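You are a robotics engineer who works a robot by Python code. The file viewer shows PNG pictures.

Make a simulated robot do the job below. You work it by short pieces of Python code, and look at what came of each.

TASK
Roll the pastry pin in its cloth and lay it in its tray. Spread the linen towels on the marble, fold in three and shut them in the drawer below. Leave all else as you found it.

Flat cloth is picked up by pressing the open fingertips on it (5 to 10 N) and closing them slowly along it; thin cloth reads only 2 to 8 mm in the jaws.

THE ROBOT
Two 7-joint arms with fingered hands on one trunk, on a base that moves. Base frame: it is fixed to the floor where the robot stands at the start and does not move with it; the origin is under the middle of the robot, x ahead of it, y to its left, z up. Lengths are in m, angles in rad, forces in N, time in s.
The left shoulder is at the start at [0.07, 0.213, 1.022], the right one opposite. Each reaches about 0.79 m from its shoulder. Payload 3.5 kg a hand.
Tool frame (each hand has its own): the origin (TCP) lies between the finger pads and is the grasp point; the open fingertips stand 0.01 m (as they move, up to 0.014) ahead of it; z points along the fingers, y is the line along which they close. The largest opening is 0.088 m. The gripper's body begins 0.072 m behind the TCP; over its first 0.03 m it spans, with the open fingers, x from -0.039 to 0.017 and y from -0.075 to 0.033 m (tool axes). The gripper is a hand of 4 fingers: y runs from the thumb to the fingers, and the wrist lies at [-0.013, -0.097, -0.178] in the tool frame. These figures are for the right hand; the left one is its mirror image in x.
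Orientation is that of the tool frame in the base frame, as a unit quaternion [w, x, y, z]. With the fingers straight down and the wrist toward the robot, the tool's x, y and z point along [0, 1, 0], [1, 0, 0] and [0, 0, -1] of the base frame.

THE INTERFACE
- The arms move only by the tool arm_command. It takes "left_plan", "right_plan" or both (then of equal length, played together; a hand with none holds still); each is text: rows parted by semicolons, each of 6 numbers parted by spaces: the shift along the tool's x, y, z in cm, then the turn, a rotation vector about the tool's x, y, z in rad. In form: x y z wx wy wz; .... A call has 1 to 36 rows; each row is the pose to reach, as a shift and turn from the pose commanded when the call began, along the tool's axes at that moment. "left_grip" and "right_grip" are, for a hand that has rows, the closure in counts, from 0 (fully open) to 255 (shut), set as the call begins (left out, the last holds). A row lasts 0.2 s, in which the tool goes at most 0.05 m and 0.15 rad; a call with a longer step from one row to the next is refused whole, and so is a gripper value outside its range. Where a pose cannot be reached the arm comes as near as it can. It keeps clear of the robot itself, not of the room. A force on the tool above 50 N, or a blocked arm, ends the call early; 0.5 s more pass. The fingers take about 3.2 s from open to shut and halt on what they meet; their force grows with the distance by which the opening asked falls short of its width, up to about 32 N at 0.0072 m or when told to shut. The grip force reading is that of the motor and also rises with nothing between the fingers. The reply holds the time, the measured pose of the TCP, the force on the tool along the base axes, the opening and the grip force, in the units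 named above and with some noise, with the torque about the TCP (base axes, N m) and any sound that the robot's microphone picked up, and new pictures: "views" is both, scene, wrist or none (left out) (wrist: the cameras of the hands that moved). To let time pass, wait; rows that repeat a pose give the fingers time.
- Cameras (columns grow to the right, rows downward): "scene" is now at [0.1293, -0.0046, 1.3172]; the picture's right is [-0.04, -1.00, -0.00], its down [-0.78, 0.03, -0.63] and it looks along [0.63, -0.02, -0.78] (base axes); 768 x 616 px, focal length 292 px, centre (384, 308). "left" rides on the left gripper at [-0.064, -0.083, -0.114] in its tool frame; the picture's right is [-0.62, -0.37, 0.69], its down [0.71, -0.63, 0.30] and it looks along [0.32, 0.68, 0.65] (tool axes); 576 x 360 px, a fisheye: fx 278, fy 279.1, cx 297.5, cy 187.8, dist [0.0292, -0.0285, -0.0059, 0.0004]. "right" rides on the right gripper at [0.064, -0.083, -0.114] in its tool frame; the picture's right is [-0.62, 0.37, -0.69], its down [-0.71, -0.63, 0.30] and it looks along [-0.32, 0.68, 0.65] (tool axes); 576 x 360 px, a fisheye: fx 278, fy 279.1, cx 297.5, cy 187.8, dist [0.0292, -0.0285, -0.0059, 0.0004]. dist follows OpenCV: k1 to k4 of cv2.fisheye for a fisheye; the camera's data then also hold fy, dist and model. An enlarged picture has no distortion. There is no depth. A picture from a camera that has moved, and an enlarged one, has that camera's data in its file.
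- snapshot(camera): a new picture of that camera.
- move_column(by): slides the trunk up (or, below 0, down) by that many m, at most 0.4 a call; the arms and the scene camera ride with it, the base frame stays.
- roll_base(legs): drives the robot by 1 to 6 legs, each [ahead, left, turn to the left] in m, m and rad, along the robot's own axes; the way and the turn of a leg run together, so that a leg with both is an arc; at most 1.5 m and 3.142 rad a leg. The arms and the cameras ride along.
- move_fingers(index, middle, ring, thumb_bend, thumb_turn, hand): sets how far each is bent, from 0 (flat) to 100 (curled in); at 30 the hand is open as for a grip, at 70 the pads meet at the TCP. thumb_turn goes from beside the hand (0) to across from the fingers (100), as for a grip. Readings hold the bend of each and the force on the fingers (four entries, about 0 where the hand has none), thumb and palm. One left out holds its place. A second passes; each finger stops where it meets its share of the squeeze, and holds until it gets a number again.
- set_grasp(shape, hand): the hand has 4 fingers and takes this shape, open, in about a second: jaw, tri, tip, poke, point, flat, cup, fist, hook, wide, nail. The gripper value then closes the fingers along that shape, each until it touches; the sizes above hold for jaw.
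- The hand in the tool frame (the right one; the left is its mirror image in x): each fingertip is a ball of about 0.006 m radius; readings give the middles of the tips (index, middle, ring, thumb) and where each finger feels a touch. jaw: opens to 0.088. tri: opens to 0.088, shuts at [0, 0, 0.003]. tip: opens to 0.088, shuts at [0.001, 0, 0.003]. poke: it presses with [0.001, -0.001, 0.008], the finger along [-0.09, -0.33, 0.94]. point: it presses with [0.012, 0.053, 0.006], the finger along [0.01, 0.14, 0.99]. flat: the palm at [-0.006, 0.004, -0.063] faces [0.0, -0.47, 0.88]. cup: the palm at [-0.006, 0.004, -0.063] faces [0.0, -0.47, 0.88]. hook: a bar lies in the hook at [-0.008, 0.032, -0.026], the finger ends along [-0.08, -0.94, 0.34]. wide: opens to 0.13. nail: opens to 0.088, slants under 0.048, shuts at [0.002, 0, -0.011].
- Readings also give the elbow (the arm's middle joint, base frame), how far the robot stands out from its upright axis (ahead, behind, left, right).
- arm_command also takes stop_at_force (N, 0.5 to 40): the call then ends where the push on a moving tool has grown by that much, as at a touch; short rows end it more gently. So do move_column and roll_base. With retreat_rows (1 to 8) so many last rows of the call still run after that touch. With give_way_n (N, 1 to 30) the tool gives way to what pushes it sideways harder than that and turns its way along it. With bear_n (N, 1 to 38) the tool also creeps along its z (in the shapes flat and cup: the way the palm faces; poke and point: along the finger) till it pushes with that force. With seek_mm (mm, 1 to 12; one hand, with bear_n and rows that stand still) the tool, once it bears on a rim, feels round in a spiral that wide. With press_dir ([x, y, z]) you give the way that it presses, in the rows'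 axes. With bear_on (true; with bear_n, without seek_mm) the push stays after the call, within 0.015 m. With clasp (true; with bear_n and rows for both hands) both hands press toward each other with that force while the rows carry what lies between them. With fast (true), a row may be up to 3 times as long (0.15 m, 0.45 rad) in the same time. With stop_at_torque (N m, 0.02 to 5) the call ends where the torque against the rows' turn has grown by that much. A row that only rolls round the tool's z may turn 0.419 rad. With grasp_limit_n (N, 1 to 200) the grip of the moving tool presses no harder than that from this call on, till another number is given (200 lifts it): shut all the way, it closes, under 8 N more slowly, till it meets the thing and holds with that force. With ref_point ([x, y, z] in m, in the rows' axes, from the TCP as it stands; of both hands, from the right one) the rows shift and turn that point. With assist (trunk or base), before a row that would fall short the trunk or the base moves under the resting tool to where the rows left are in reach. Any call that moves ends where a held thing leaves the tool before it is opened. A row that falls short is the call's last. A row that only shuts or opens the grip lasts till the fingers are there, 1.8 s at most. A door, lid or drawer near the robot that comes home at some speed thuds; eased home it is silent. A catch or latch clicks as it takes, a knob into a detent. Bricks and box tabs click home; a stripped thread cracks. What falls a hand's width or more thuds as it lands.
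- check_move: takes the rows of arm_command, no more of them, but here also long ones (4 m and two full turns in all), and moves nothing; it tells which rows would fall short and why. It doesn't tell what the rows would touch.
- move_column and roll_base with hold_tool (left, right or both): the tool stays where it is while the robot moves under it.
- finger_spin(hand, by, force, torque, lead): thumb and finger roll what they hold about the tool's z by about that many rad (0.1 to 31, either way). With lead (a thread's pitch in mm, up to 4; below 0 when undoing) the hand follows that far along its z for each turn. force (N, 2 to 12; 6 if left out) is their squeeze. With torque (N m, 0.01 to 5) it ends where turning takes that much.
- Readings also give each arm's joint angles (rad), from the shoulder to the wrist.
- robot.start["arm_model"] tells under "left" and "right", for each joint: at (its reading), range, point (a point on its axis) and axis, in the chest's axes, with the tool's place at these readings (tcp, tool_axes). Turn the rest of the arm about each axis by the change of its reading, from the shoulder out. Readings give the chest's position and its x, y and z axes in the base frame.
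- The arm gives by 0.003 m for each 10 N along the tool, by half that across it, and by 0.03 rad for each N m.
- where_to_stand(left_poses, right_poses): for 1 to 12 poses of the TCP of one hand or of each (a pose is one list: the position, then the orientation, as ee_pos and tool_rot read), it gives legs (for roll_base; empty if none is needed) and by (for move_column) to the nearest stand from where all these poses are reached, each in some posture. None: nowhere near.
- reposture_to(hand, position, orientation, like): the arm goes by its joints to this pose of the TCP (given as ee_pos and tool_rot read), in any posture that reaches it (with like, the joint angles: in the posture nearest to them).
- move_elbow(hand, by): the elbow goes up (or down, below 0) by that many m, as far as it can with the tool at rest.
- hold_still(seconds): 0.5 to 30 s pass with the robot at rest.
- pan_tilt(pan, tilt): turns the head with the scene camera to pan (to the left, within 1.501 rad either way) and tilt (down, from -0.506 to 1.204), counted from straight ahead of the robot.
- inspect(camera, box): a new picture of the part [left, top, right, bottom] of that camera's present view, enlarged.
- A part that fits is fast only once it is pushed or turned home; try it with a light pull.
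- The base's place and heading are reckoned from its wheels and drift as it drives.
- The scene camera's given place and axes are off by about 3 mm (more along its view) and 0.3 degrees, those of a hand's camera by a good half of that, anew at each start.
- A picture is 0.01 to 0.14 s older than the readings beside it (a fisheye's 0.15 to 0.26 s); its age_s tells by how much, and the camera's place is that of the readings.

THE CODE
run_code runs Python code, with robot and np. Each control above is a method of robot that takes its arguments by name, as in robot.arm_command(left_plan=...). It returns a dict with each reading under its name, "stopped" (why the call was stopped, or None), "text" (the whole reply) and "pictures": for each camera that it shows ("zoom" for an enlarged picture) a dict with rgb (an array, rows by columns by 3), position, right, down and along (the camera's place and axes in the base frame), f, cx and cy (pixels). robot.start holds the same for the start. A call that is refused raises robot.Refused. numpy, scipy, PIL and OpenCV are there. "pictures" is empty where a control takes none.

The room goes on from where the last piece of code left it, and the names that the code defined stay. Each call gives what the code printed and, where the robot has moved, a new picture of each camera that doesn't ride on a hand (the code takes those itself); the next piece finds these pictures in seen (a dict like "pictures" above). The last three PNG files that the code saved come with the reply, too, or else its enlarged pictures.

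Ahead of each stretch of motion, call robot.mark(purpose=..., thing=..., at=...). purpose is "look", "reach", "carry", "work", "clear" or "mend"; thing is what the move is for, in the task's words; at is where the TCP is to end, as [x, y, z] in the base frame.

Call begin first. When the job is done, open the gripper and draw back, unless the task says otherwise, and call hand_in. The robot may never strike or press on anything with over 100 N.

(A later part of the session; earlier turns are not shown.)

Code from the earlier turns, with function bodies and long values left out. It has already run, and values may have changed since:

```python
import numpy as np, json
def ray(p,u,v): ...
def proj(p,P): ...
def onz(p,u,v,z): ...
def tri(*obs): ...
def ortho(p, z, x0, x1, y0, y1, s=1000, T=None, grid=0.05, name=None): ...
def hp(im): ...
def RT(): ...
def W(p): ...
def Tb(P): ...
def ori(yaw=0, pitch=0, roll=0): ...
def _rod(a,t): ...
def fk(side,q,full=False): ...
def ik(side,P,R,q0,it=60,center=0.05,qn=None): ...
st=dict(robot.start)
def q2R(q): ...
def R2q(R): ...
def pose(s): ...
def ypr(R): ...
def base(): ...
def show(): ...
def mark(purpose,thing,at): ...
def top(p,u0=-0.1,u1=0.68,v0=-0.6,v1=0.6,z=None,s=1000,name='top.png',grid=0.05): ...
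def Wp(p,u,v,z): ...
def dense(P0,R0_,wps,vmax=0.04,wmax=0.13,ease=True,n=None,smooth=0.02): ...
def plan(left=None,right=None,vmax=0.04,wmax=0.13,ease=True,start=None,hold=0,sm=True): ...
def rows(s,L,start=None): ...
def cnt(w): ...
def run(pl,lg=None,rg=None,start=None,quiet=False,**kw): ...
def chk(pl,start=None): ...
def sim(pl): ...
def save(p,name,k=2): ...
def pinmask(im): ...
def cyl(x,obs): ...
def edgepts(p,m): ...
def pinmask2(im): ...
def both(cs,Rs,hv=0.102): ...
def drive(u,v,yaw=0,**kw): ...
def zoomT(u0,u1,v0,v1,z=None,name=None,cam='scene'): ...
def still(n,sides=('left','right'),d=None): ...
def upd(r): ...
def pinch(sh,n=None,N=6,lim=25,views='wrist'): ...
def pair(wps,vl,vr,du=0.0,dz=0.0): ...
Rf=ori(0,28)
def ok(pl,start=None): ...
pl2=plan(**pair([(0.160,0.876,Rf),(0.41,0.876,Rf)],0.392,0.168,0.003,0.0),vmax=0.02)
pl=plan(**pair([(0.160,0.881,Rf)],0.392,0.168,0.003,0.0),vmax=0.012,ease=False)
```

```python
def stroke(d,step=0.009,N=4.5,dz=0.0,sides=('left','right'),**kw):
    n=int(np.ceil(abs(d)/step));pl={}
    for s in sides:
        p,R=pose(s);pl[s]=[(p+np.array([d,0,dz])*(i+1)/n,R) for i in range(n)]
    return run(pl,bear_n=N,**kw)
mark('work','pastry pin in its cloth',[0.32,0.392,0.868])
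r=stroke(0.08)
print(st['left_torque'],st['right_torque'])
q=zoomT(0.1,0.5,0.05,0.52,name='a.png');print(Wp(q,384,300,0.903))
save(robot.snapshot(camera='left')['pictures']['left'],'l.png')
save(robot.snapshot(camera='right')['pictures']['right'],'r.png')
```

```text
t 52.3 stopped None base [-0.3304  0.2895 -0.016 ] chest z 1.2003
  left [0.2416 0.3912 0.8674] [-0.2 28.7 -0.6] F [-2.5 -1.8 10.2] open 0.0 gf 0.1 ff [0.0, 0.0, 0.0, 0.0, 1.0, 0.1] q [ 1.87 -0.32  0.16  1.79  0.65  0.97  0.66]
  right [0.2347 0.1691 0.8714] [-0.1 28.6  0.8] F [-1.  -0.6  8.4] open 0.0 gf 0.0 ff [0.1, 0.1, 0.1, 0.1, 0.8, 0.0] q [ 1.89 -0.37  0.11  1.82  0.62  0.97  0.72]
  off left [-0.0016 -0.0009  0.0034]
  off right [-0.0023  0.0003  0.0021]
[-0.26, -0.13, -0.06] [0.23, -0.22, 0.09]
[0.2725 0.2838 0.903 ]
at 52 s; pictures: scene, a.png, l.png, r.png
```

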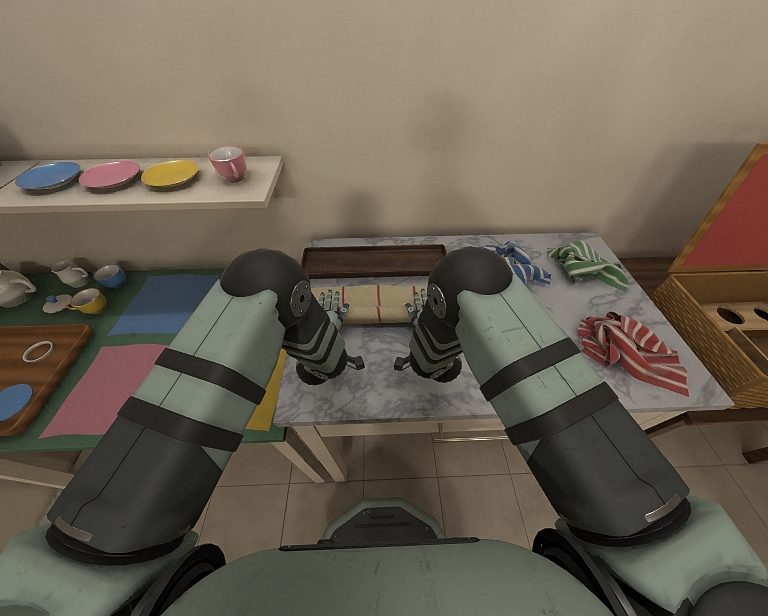

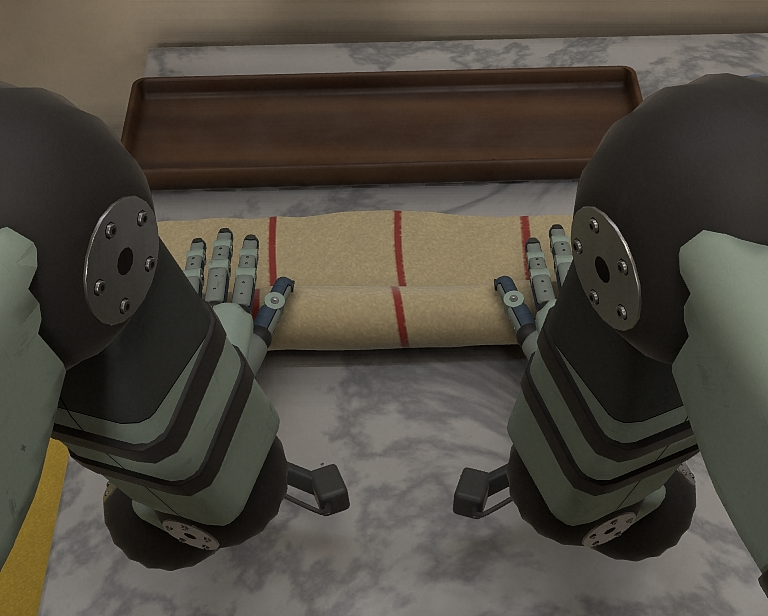

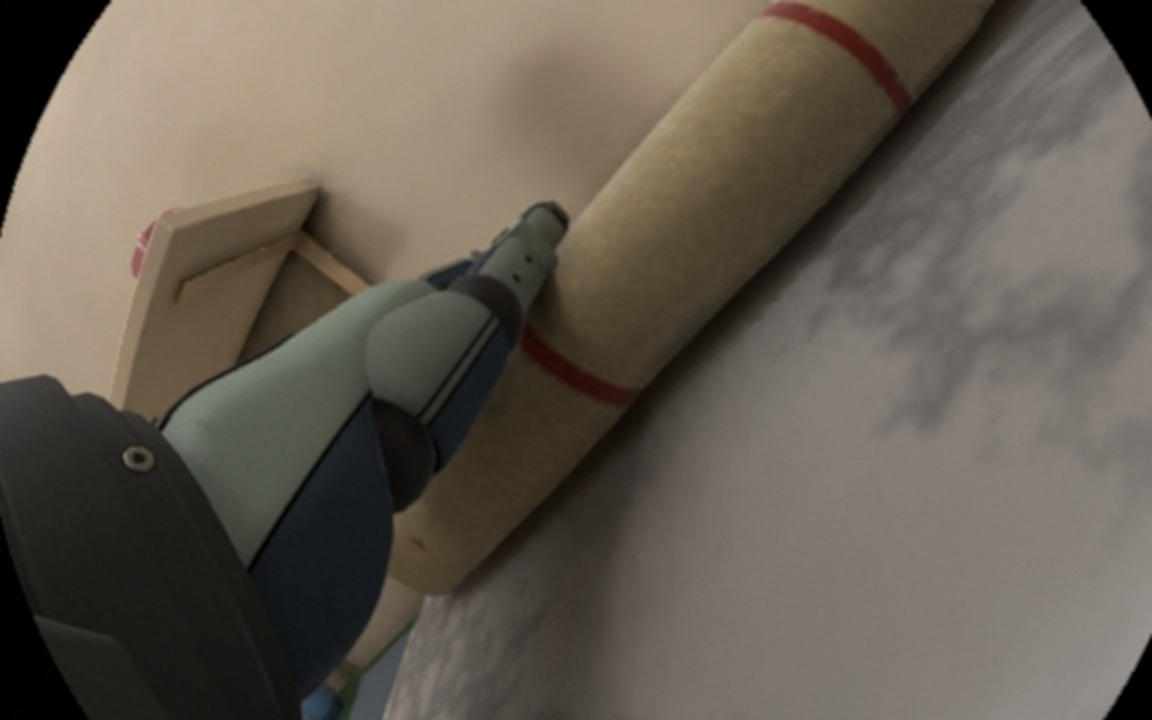

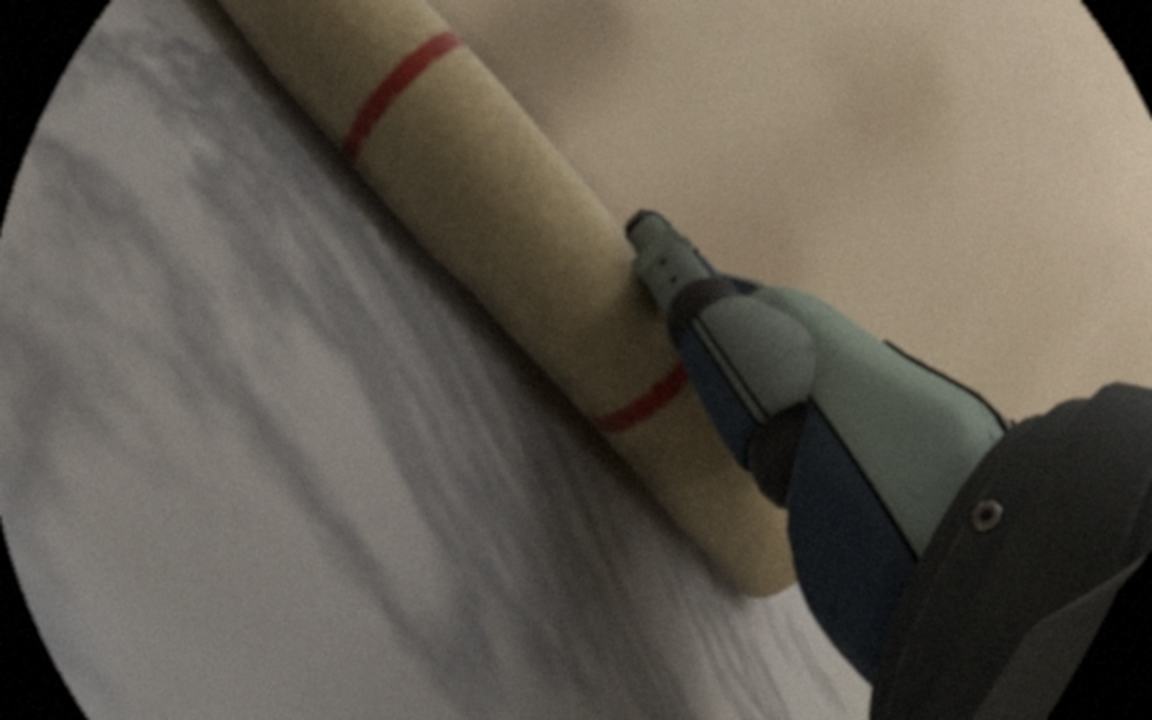

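```python
r=stroke(0.10,step=0.007,N=4.5,dz=0.005)
print(st['left_torque'],st['right_torque'])
q=zoomT(0.1,0.5,0.05,0.52,name='a.png')
save(robot.snapshot(camera='left')['pictures']['left'],'l.png')
save(robot.snapshot(camera='right')['pictures']['right'],'r.png')
```

```text
t 55.8 stopped None base [-0.3303  0.2894 -0.016 ] chest z 1.2005
  left [0.3419 0.3929 0.8679] [-0.1 27.8 -0.1] F [ 0.7 -0.1  3.9] open 0.0 gf 0.1 ff [0.0, 0.0, 0.0, 0.0, 0.3, 0.0] q [ 1.79 -0.31 -0.03  1.38  0.3   0.67  0.42]
  right [0.3354 0.1689 0.8734] [-0.1 27.9  0.4] F [-0.8  0.2  3.6] open 0.0 gf 0.0 ff [0.0, 0.0, 0.0, 0.1, 0.3, 0.0] q [ 1.82 -0.36 -0.08  1.42  0.27  0.68  0.47]
  off left [ 0.0004  0.0016 -0.0045]
  off right [ 0.0007 -0.0001 -0.003 ]
[0.01, 0.24, 0.02] [0.05, 0.08, 0.03]
at 57 s; pictures: scene, a.png, l.png, r.png
```

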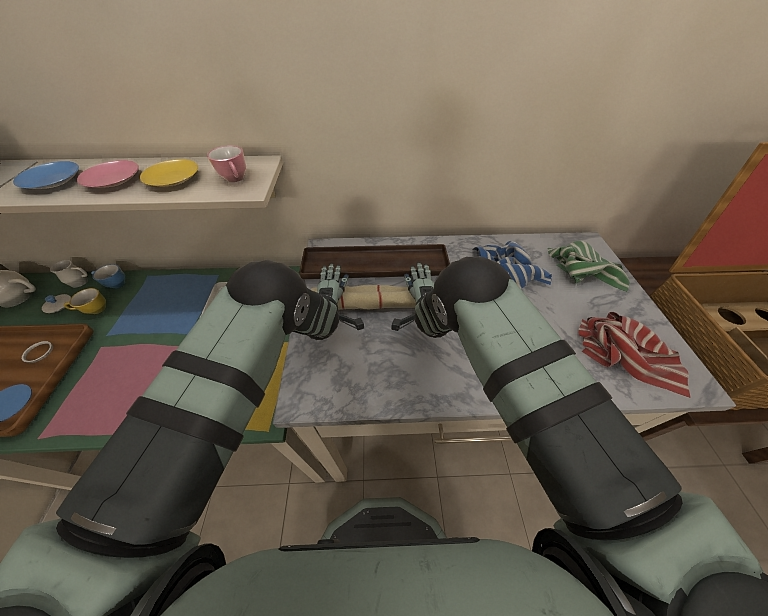

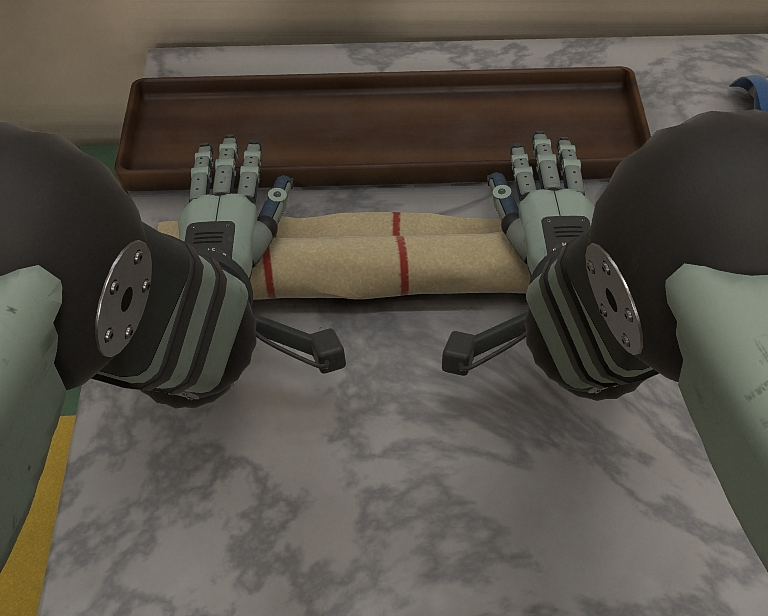

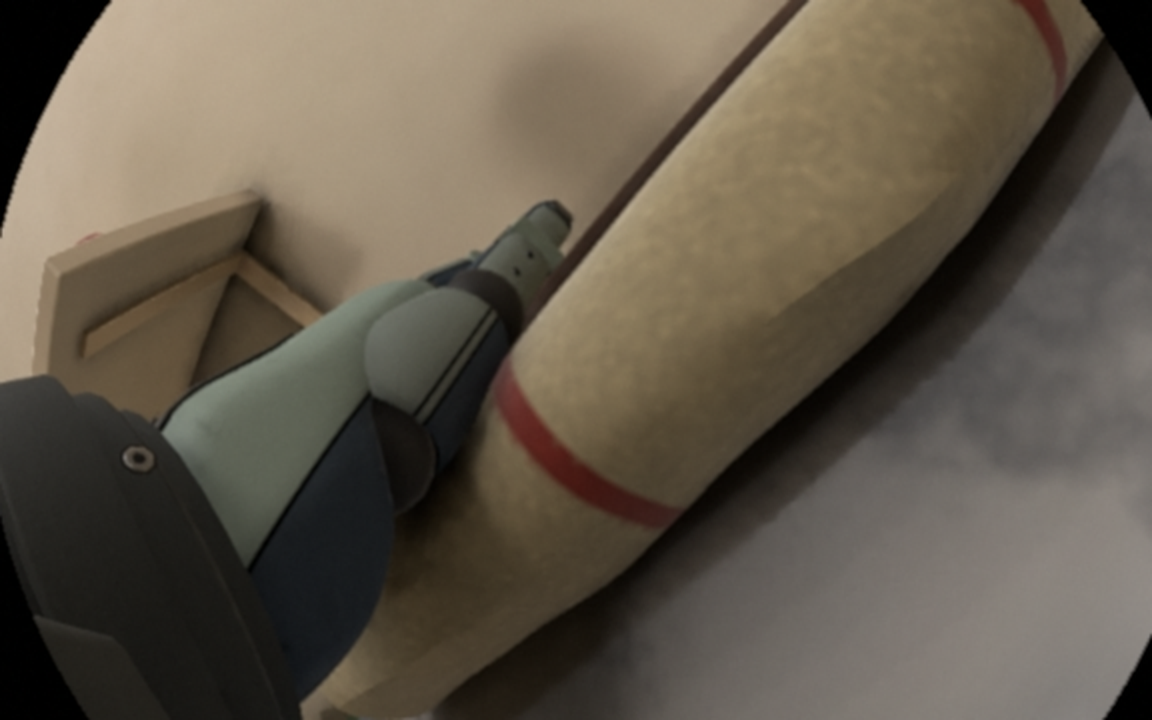

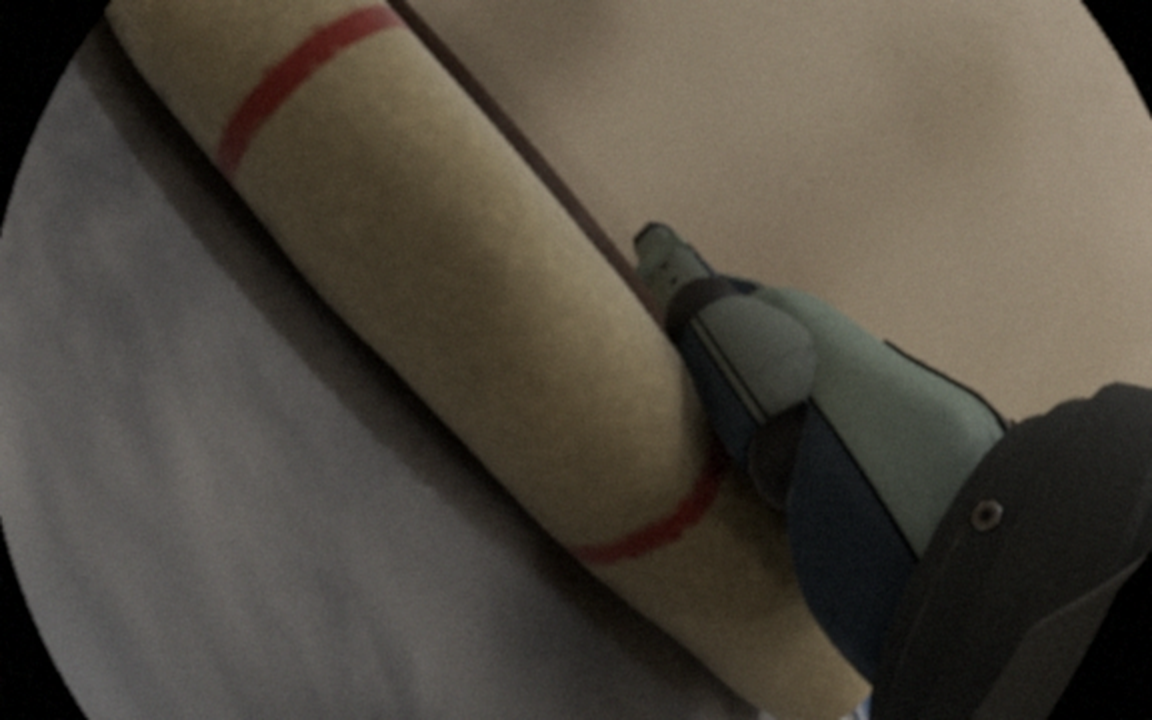

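```python
print(Wp(q,400,267,0.904),Wp(q,397,212,0.882),Wp(q,300,219,0.882))
mark('work','pastry pin in its cloth',[0.40,0.392,0.868])
pl=plan(**pair([(0.338,0.893,Rf),(0.275,0.897,Rf),(0.258,0.880,Rf)],0.392,0.168,0.002,0.0025),vmax=0.025)
if ok(pl): r=run(pl)
q=zoomT(0.1,0.5,0.05,0.52,name='a.png')
save(robot.snapshot(camera='left')['pictures']['left'],'l.png')
save(robot.snapshot(camera='right')['pictures']['right'],'r.png')
```

```text
[0.3038 0.2702 0.904 ] [0.381  0.2698 0.882 ] [0.3771 0.3482 0.882 ]
6 rows: every row is in reach
t 59.3 stopped None base [-0.3304  0.2895 -0.016 ] chest z 1.2002
  left [0.26   0.3919 0.8754] [ 0.  28.2  0. ] F [-0.1 -0.1 -0.1] open 0.0 gf 0.1 ff [0.0, 0.0, 0.0, 0.0, 0.0, 0.0] q [ 1.89 -0.16  0.28  1.76  0.58  0.97  0.39]
  right [0.2567 0.1673 0.8807] [ 0.  27.7 -0.1] F [ 0.   0.  -0.2] open 0.0 gf 0.1 ff [0.0, 0.0, 0.1, 0.0, 0.0, 0.0] q [ 1.92 -0.16  0.25  1.78  0.5   0.96  0.35]
at 59 s; pictures: scene, a.png, l.png, r.png
```

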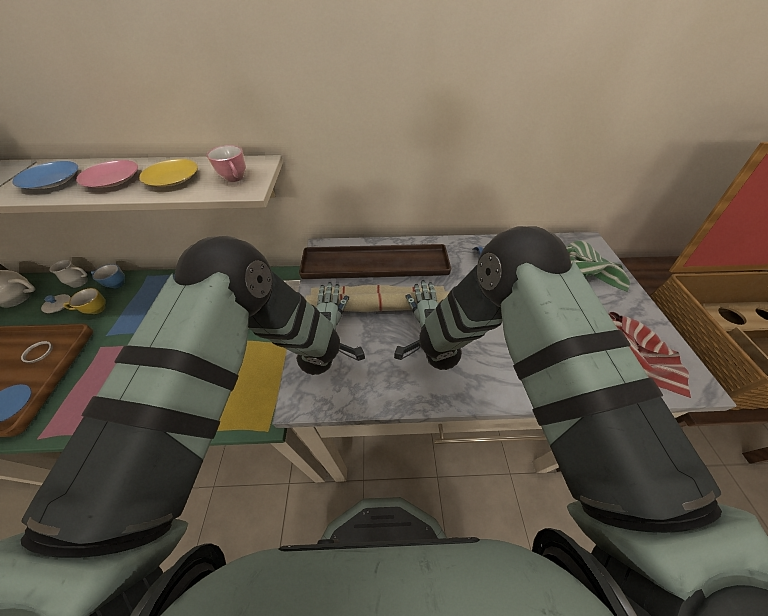

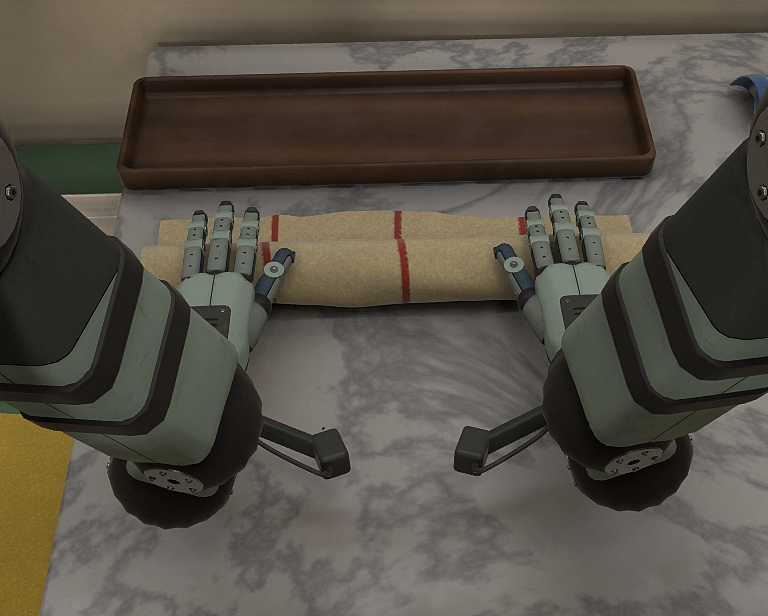

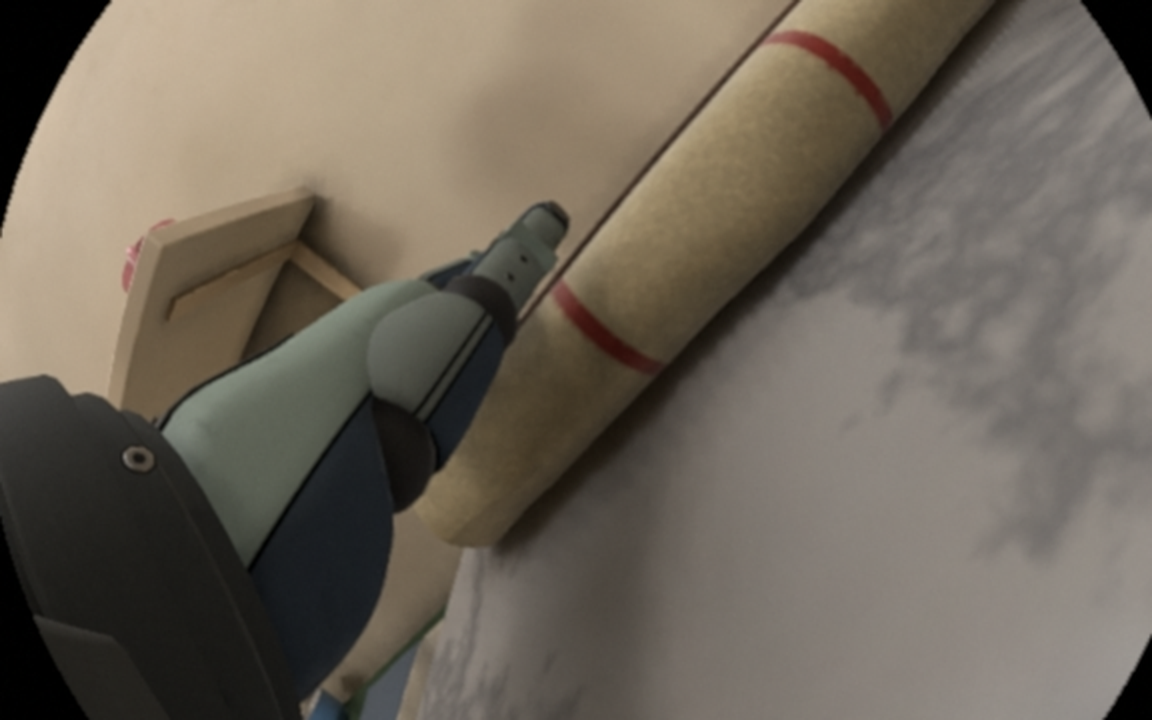

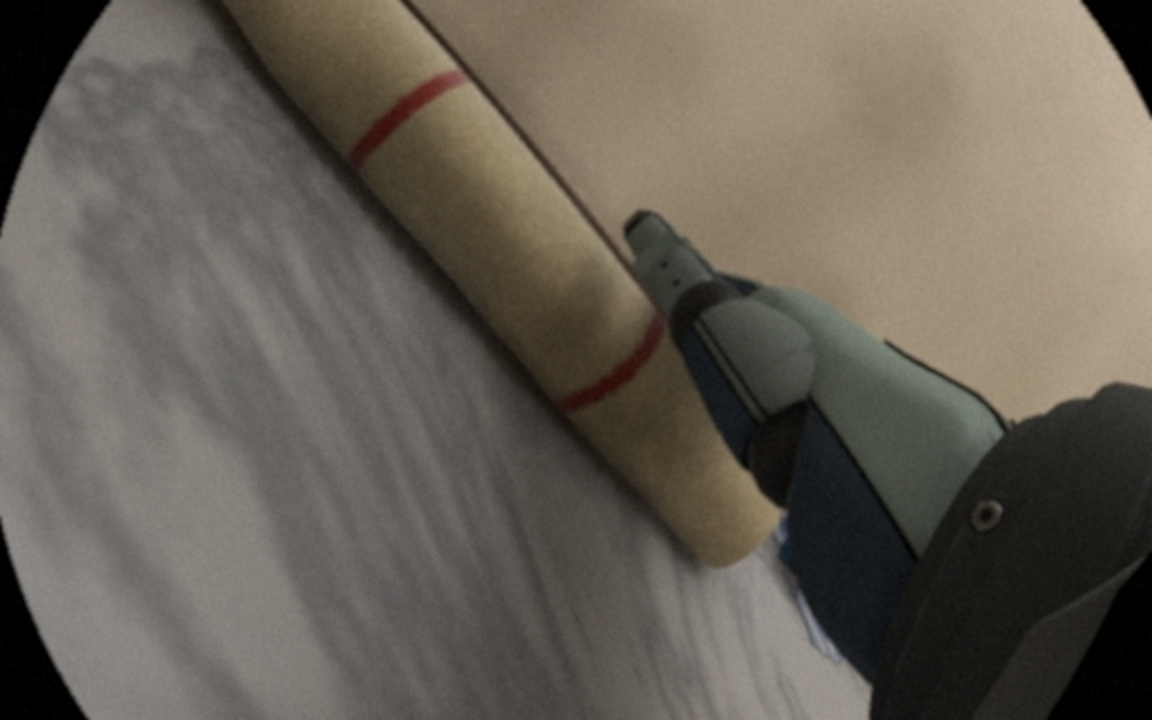

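```python
pl=plan(left=[([0.254,0.392,0.867],Rf)],right=[([0.251,0.168,0.873],Rf)],vmax=0.006,ease=False,hold=3)
ok(plan(**pair([(0.425,0.872,Rf)],0.392,0.168,0.002,0.0025),vmax=0.025))
r=run(pl,bear_n=4.5)
r=stroke(0.15,step=0.007,N=4.5,dz=0.006)
q=zoomT(0.1,0.5,0.05,0.52,name='a.png')
save(robot.snapshot(camera='left')['pictures']['left'],'l.png')
save(robot.snapshot(camera='right')['pictures']['right'],'r.png')
```

```text
9 rows: every row is in reach
t 60.8 stopped None base [-0.3304  0.2895 -0.016 ] chest z 1.2002
  left [0.2546 0.3922 0.8615] [ 0.  28.6  0. ] F [ 0.6 -0.   2.7] open 0.0806 gf 0.1 ff [0.0, 0.0, 0.1, 0.0, 0.0, 0.1] q [ 1.84 -0.16  0.28  1.74  0.6   1.    0.41]
  right [0.2515 0.168  0.8693] [ 0.1 28.6 -0. ] F [-0.3 -0.1  3.8] open 0.0 gf 0.1 ff [0.6, 0.0, 0.0, 0.1, 0.0, 0.0] q [ 1.88 -0.16  0.26  1.77  0.54  1.01  0.37]
  off left [ 0.0006  0.0002 -0.0055]
  off right [ 0.0005  0.     -0.0037]
t 65.8 stopped None base [-0.3304  0.2895 -0.016 ] chest z 1.2001
  left [0.4046 0.391  0.8678] [-0.2 28.2 -0.1] F [-0.3 -1.4  4.8] open 0.0806 gf 0.1 ff [0.0, 0.1, 0.1, 0.1, 0.1, 0.1] q [ 1.65 -0.18  0.07  1.    0.23  0.48  0.14]
  right [0.4013 0.1687 0.8746] [ 0.1 28.2  0.1] F [0.1 0.7 2.9] open 0.0 gf 0.1 ff [0.0, 0.0, 0.1, 0.1, 0.1, 0.1] q [ 1.68 -0.18  0.06  1.02  0.2   0.48  0.13]
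at 66 s; pictures: scene, a.png, l.png, r.png
```

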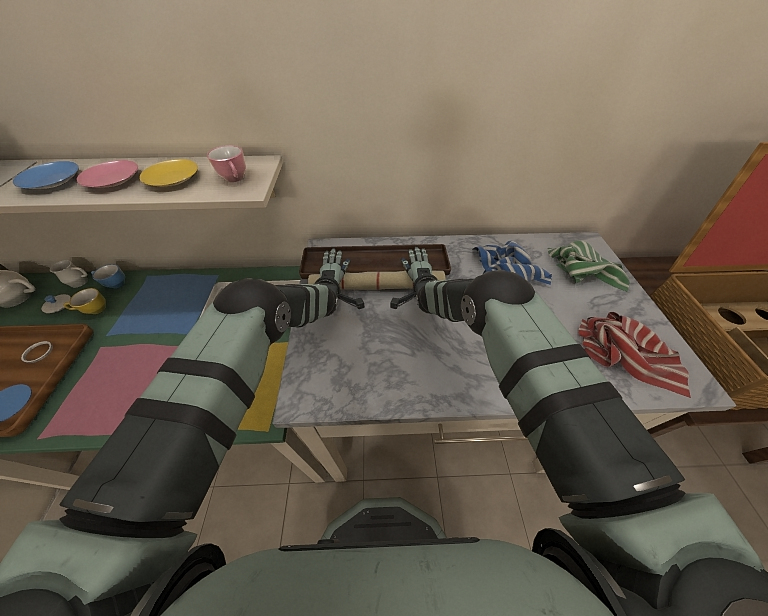

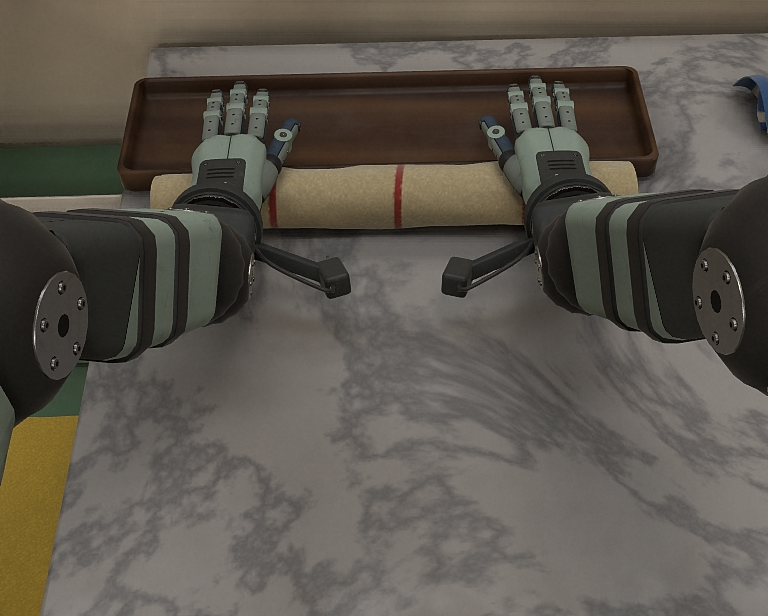

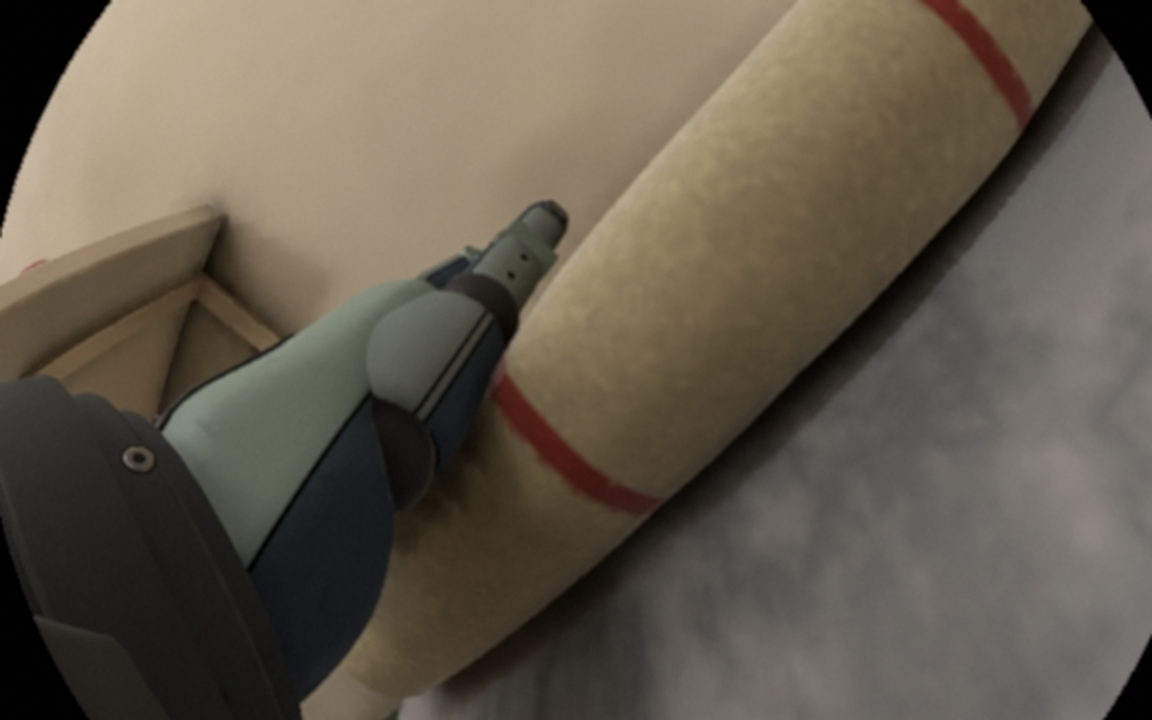

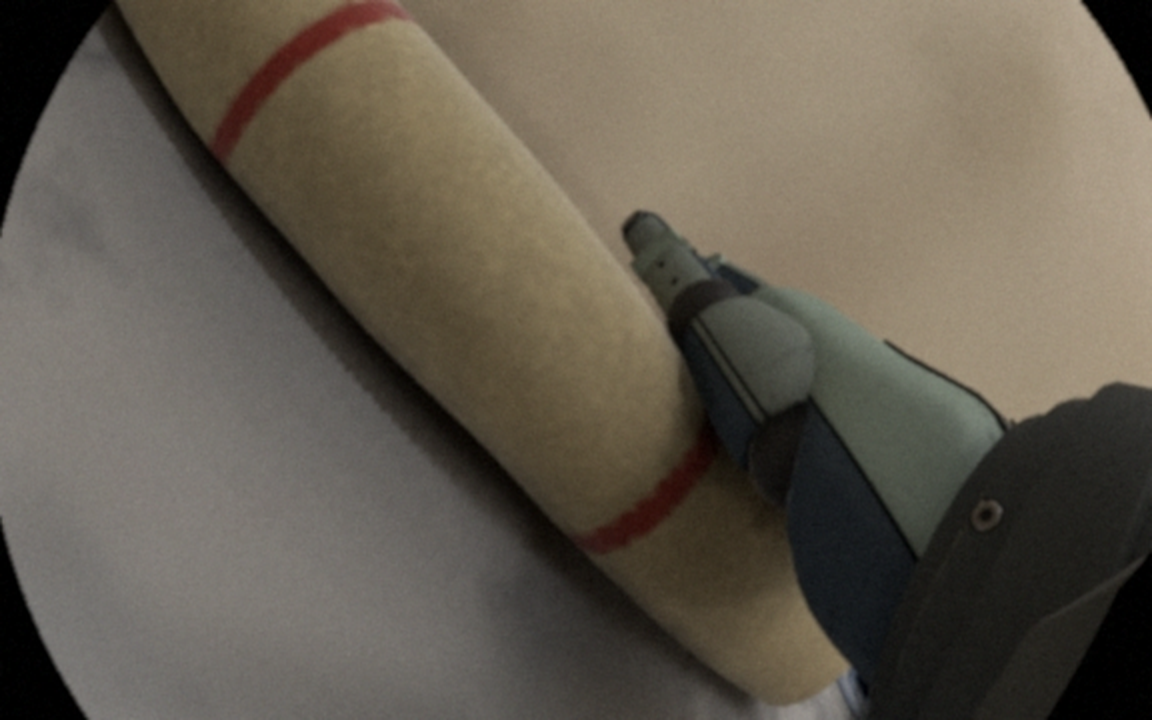

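```python
mark('reach','pastry pin in its cloth',[0.375,0.385,0.905])
Rg=ori(0,17)
pl=plan(**pair([(0.40,0.90,Rf),(0.27,0.975,Rg)],0.385,0.175,0.0,0.001),vmax=0.035)
if ok(pl): r=run(pl,quiet=True)
r=upd(robot.set_grasp(shape='jaw',hand='left'));r=upd(robot.set_grasp(shape='jaw',hand='right'))
r=drive(-0.245,0.283,-0.016);show()
q=zoomT(0.25,0.6,0.02,0.54,name='a.png')
PL=robot.snapshot(camera='left')['pictures']['left'];PR=robot.snapshot(camera='right')['pictures']['right'];save(PL,'l.png');save(PR,'r.png')
```

```text
7 rows: every row is in reach
t 71.3 stopped None base [-0.2428  0.2836 -0.014 ] chest z 1.2001
  left [0.3563 0.3799 0.9722] [ 0.1 16.9  0.4] F [-0.1 -0.5 -0.3] open 0.0857 gf 0.0 ff [0.0, 0.1, 0.1, 0.1, 0.0, 0.0] q [ 2.29 -0.18  0.25  1.85  0.34  0.48  0.28]
  right [0.3566 0.1693 0.9734] [-0.1 17.1 -0.2] F [ 0.  -0.4 -0.2] open 0.0823 gf 0.0 ff [0.0, 0.0, 0.1, 0.1, 0.1, 0.1] q [ 2.29 -0.18  0.23  1.84  0.3   0.49  0.26]
at 71 s; pictures: scene, a.png, l.png, r.png
```

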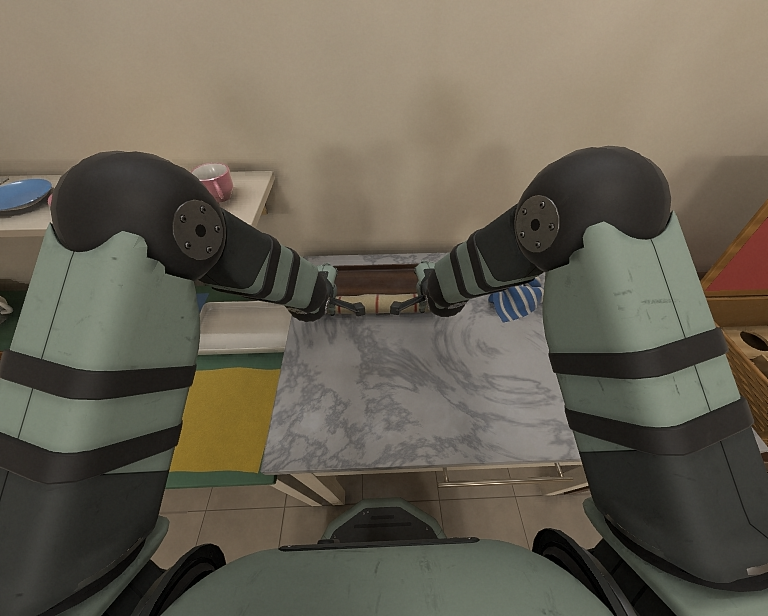

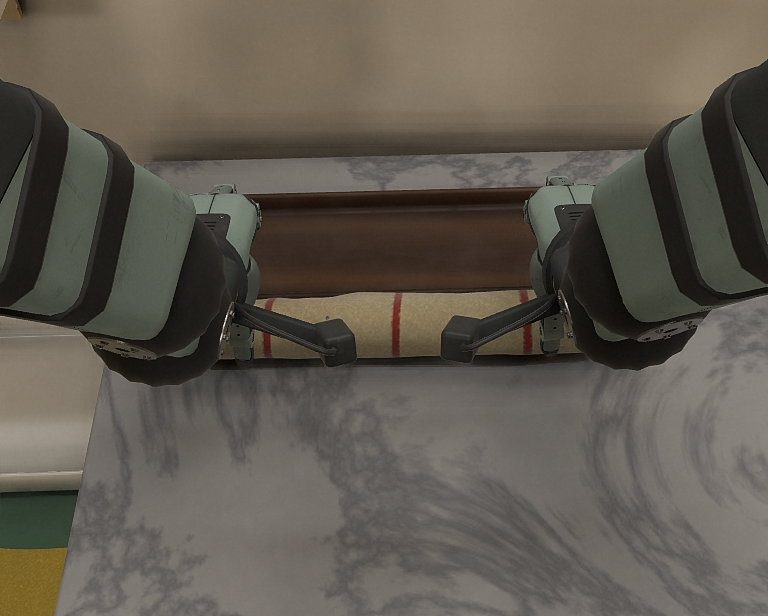

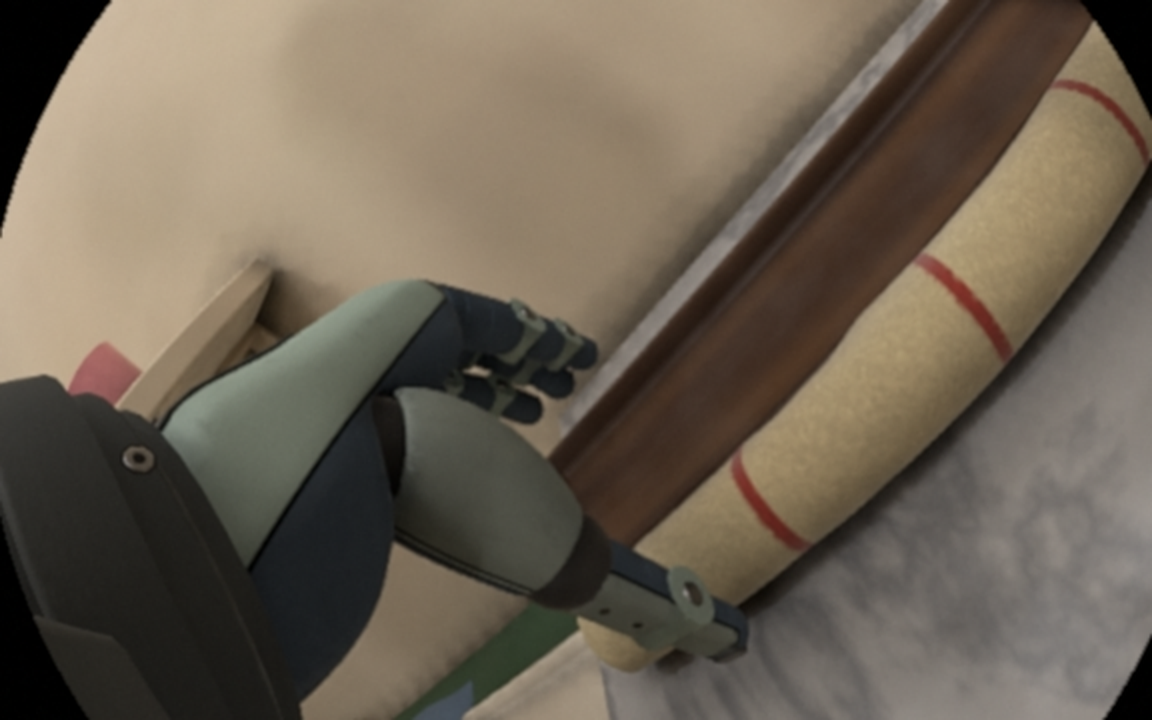

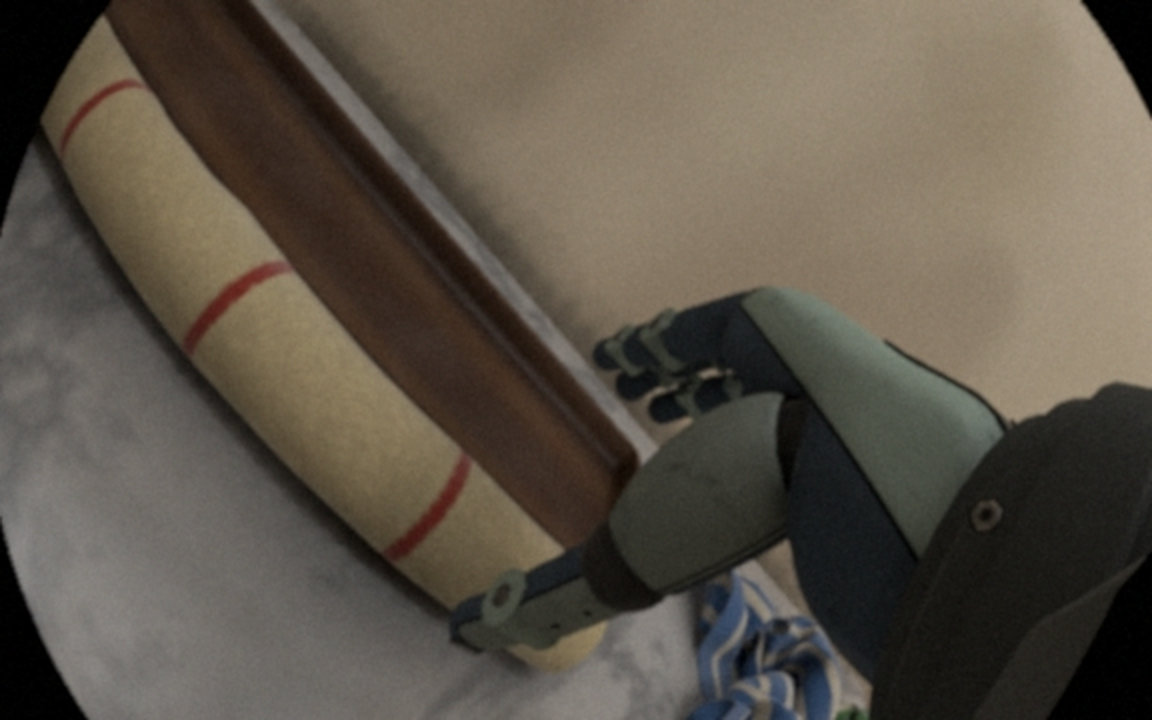

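```python
def tangent_u(p,u,v,zc,rad,sign):
    o,d=ray(p,u,v);o=Tb(o);d=d@RT();t=(zc-o[2])/d[2];P=o+t*d;s=abs(d[2])/np.hypot(d[0],d[2]);return P[0]+sign*rad/s,P[1]
for nm,p,far,near in (('L',PL,[(735,456),(660,526),(915,260)],[(806,547),(760,592),(1010,358)]),('R',PR,[(470,460),(540,525),(292,266)],[(391,560),(440,600),(188,352)])):
    for a,b in zip(far,near):
        f=tangent_u(p,a[0]/2,a[1]/2,0.902,0.0225,-1);n=tangent_u(p,b[0]/2,b[1]/2,0.902,0.0225,1);print(nm,np.round(f,4),np.round(n,4))
print(Wp(q,397,324,0.902), 'far rim',Wp(q,397,191,0.906),Wp(PR,620/2,445/2,0.906),Wp(PL,600/2,403/2,0.906), 'ends', Wp(PL,600/2,652/2,0.902),Wp(PR,585/2,655/2,0.902),'tray R corner',Wp(PR,640/2,460/2,0.906))
```

```text
L [0.3732 0.3772] [0.3759 0.3699]
L [0.3739 0.424 ] [0.3736 0.3926]
L [0.374  0.2701] [0.3709 0.2794]
R [0.3792 0.1661] [0.3749 0.1761]
R [0.3799 0.1208] [0.3748 0.1529]
R [0.3813 0.275 ] [0.3771 0.2716]
[0.3819 0.2707 0.902 ] far rim [0.5273 0.2656 0.906 ] [0.5098 0.0837 0.906 ] [0.5139 0.4343 0.906 ] ends [0.3714 0.4757 0.902 ] [0.3692 0.0771 0.902 ] tray R corner [0.5159 0.0636 0.906 ]
at 71 s; pictures: none, as the robot has not moved
```

```python
pl=plan(left=[([0.371,0.381,0.945],Rg),([0.372,0.381,0.925],Rg)],right=[([0.374,0.172,0.949],Rg),([0.375,0.172,0.929],Rg)],vmax=0.012,ease=False)
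if ok(pl): r=run(pl,lg=0.056,rg=0.056,quiet=True)
pl=plan(left=[([0.372,0.381,0.902],Rg)],right=[([0.375,0.172,0.906],Rg)],vmax=0.005,ease=False)
r=run(pl,stop_at_force=3,views='wrist')
P1=r['pictures'];save(P1['left'],'l.png');save(P1['right'],'r.png')
```

```text
5 rows: every row is in reach
t 74.2 stopped None base [-0.2429  0.2836 -0.014 ] chest z 1.2001
  left [0.372  0.3821 0.9028] [ 0.  16.8 -0.1] F [-0.2  0.  -0.1] open 0.0546 gf 0.0 ff [0.1, 0.0, 0.0, 0.0, 0.1, 0.0] q [ 2.05 -0.19  0.2   1.69  0.32  0.56  0.26]
  right [0.3754 0.1729 0.9064] [-0.1 17.1 -0.2] F [-0.1 -0.  -0.1] open 0.0553 gf 0.0 ff [0.0, 0.1, 0.1, 0.0, 0.1, 0.0] q [ 2.06 -0.2   0.19  1.66  0.3   0.54  0.24]
at 74 s; pictures: scene, l.png, r.png
```

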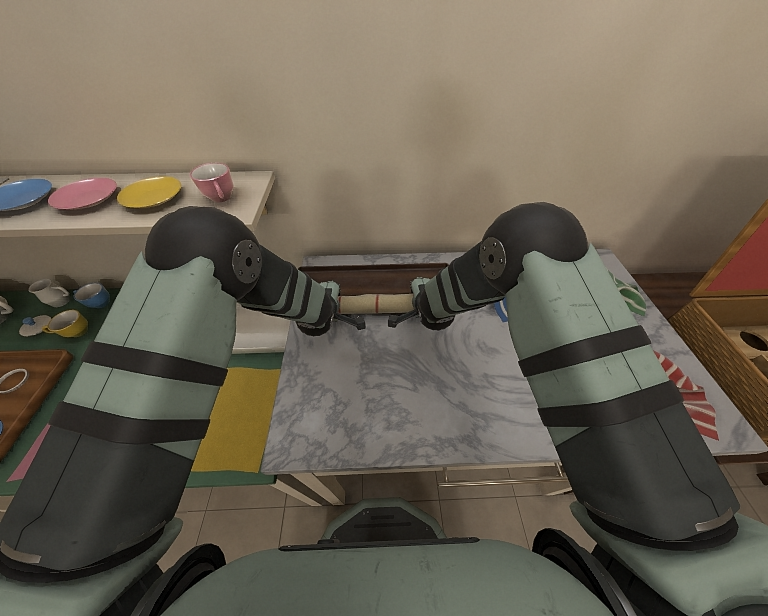

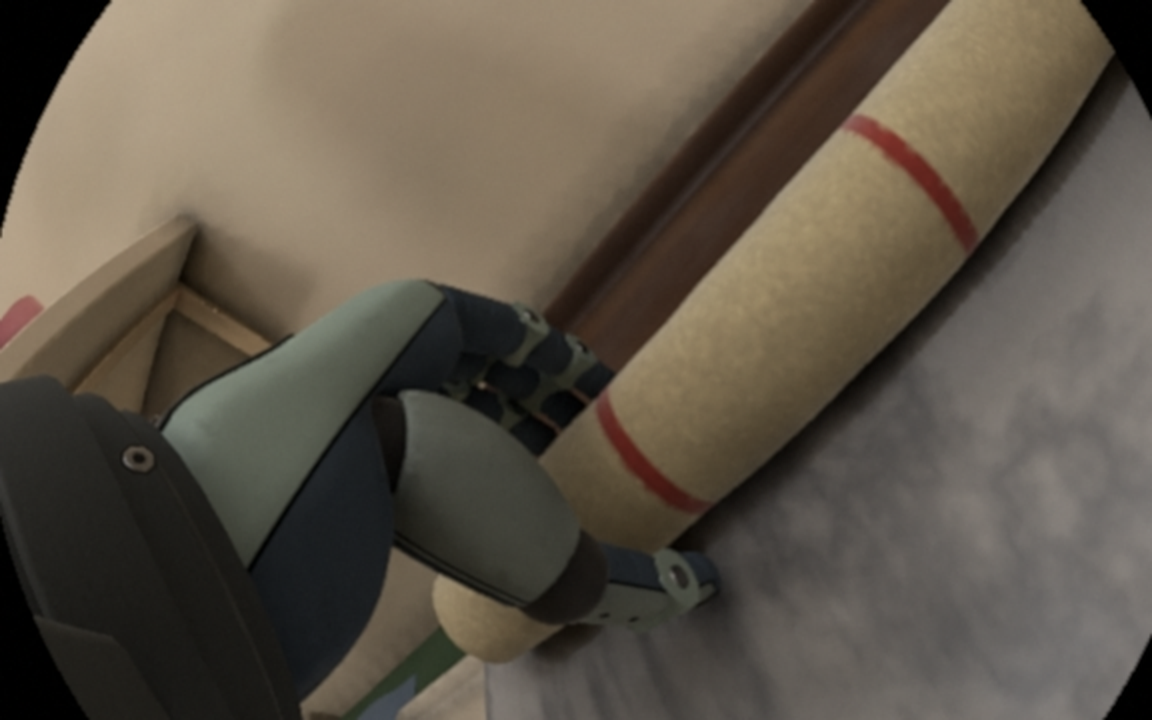

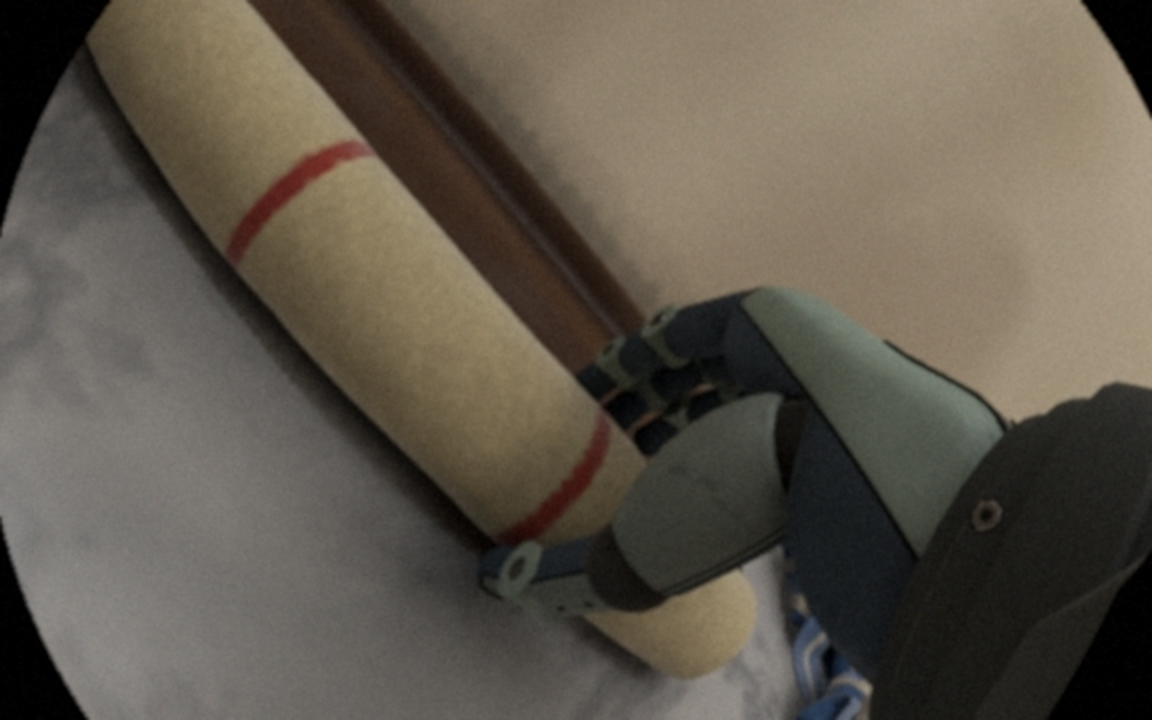

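```python
pl=plan(left=[([0.372,0.382,0.901],Rg)],right=[([0.375,0.173,0.9045],Rg)],vmax=0.005,ease=False,hold=4)
r=run(pl,lg=0.015,rg=0.015,grasp_limit_n=15)
print(st.get('left_touch'),st.get('right_touch'))
if min(st['left_opening'],st['right_opening'])>0.03:
    mark('carry','pastry pin in its cloth',[0.465,0.382,0.91])
    pl=plan(left=[([0.370,0.382,0.935],Rg),([0.385,0.382,0.962],Rg),([0.44,0.382,0.965],Rg),([0.468,0.382,0.94],Rg)],right=[([0.373,0.173,0.9385],Rg),([0.388,0.173,0.965],Rg),([0.443,0.173,0.968],Rg),([0.470,0.173,0.943],Rg)],vmax=0.018)
    if ok(pl): r=run(pl,views='wrist')
    P1=r['pictures'];save(P1['left'],'l.png');save(P1['right'],'r.png')
    q=zoomT(0.3,0.6,0.02,0.54,name='a.png')
```

```text
t 75.5 stopped None base [-0.2429  0.2836 -0.014 ] chest z 1.2001
  left [0.3713 0.381  0.9027] [-0.1 17.3  0.5] F [-1.2 -0.2  2.3] open 0.0366 gf 14.8 ff [0.3, 0.1, 0.0, 0.0, 0.3, 0.0] q [ 2.05 -0.2   0.2   1.68  0.34  0.57  0.26]
  right [0.3743 0.1735 0.9062] [ 0.2 17.2  0.1] F [-0.6  0.   3. ] open 0.0381 gf 15.0 ff [0.0, 0.1, 0.0, 0.1, 0.1, 0.0] q [ 2.05 -0.2   0.18  1.66  0.28  0.55  0.23]
[[-0.0053, 0.0171, 0.0042], None, None, [-0.0001, -0.0236, 0.0037]] None
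11 rows: every row is in reach
t 78.3 stopped None base [-0.2429  0.2836 -0.014 ] chest z 1.2002
  left [0.4693 0.3815 0.9375] [-0.3 16.9 -0. ] F [ 1.  -2.7 -1.4] open 0.0357 gf 14.8 ff [0.4, 0.0, 0.1, 0.0, 0.2, 0.0] q [ 1.96 -0.16  0.14  1.24  0.22  0.22  0.11]
  right [0.4712 0.1728 0.9406] [ 0.  16.8  0.3] F [ 0.8  2.8 -0.9] open 0.035 gf 14.6 ff [0.0, 0.0, 0.1, 0.0, 0.4, 0.0] q [ 1.95 -0.17  0.14  1.2   0.2   0.19  0.11]
at 80 s; pictures: scene, l.png, r.png, a.png
```

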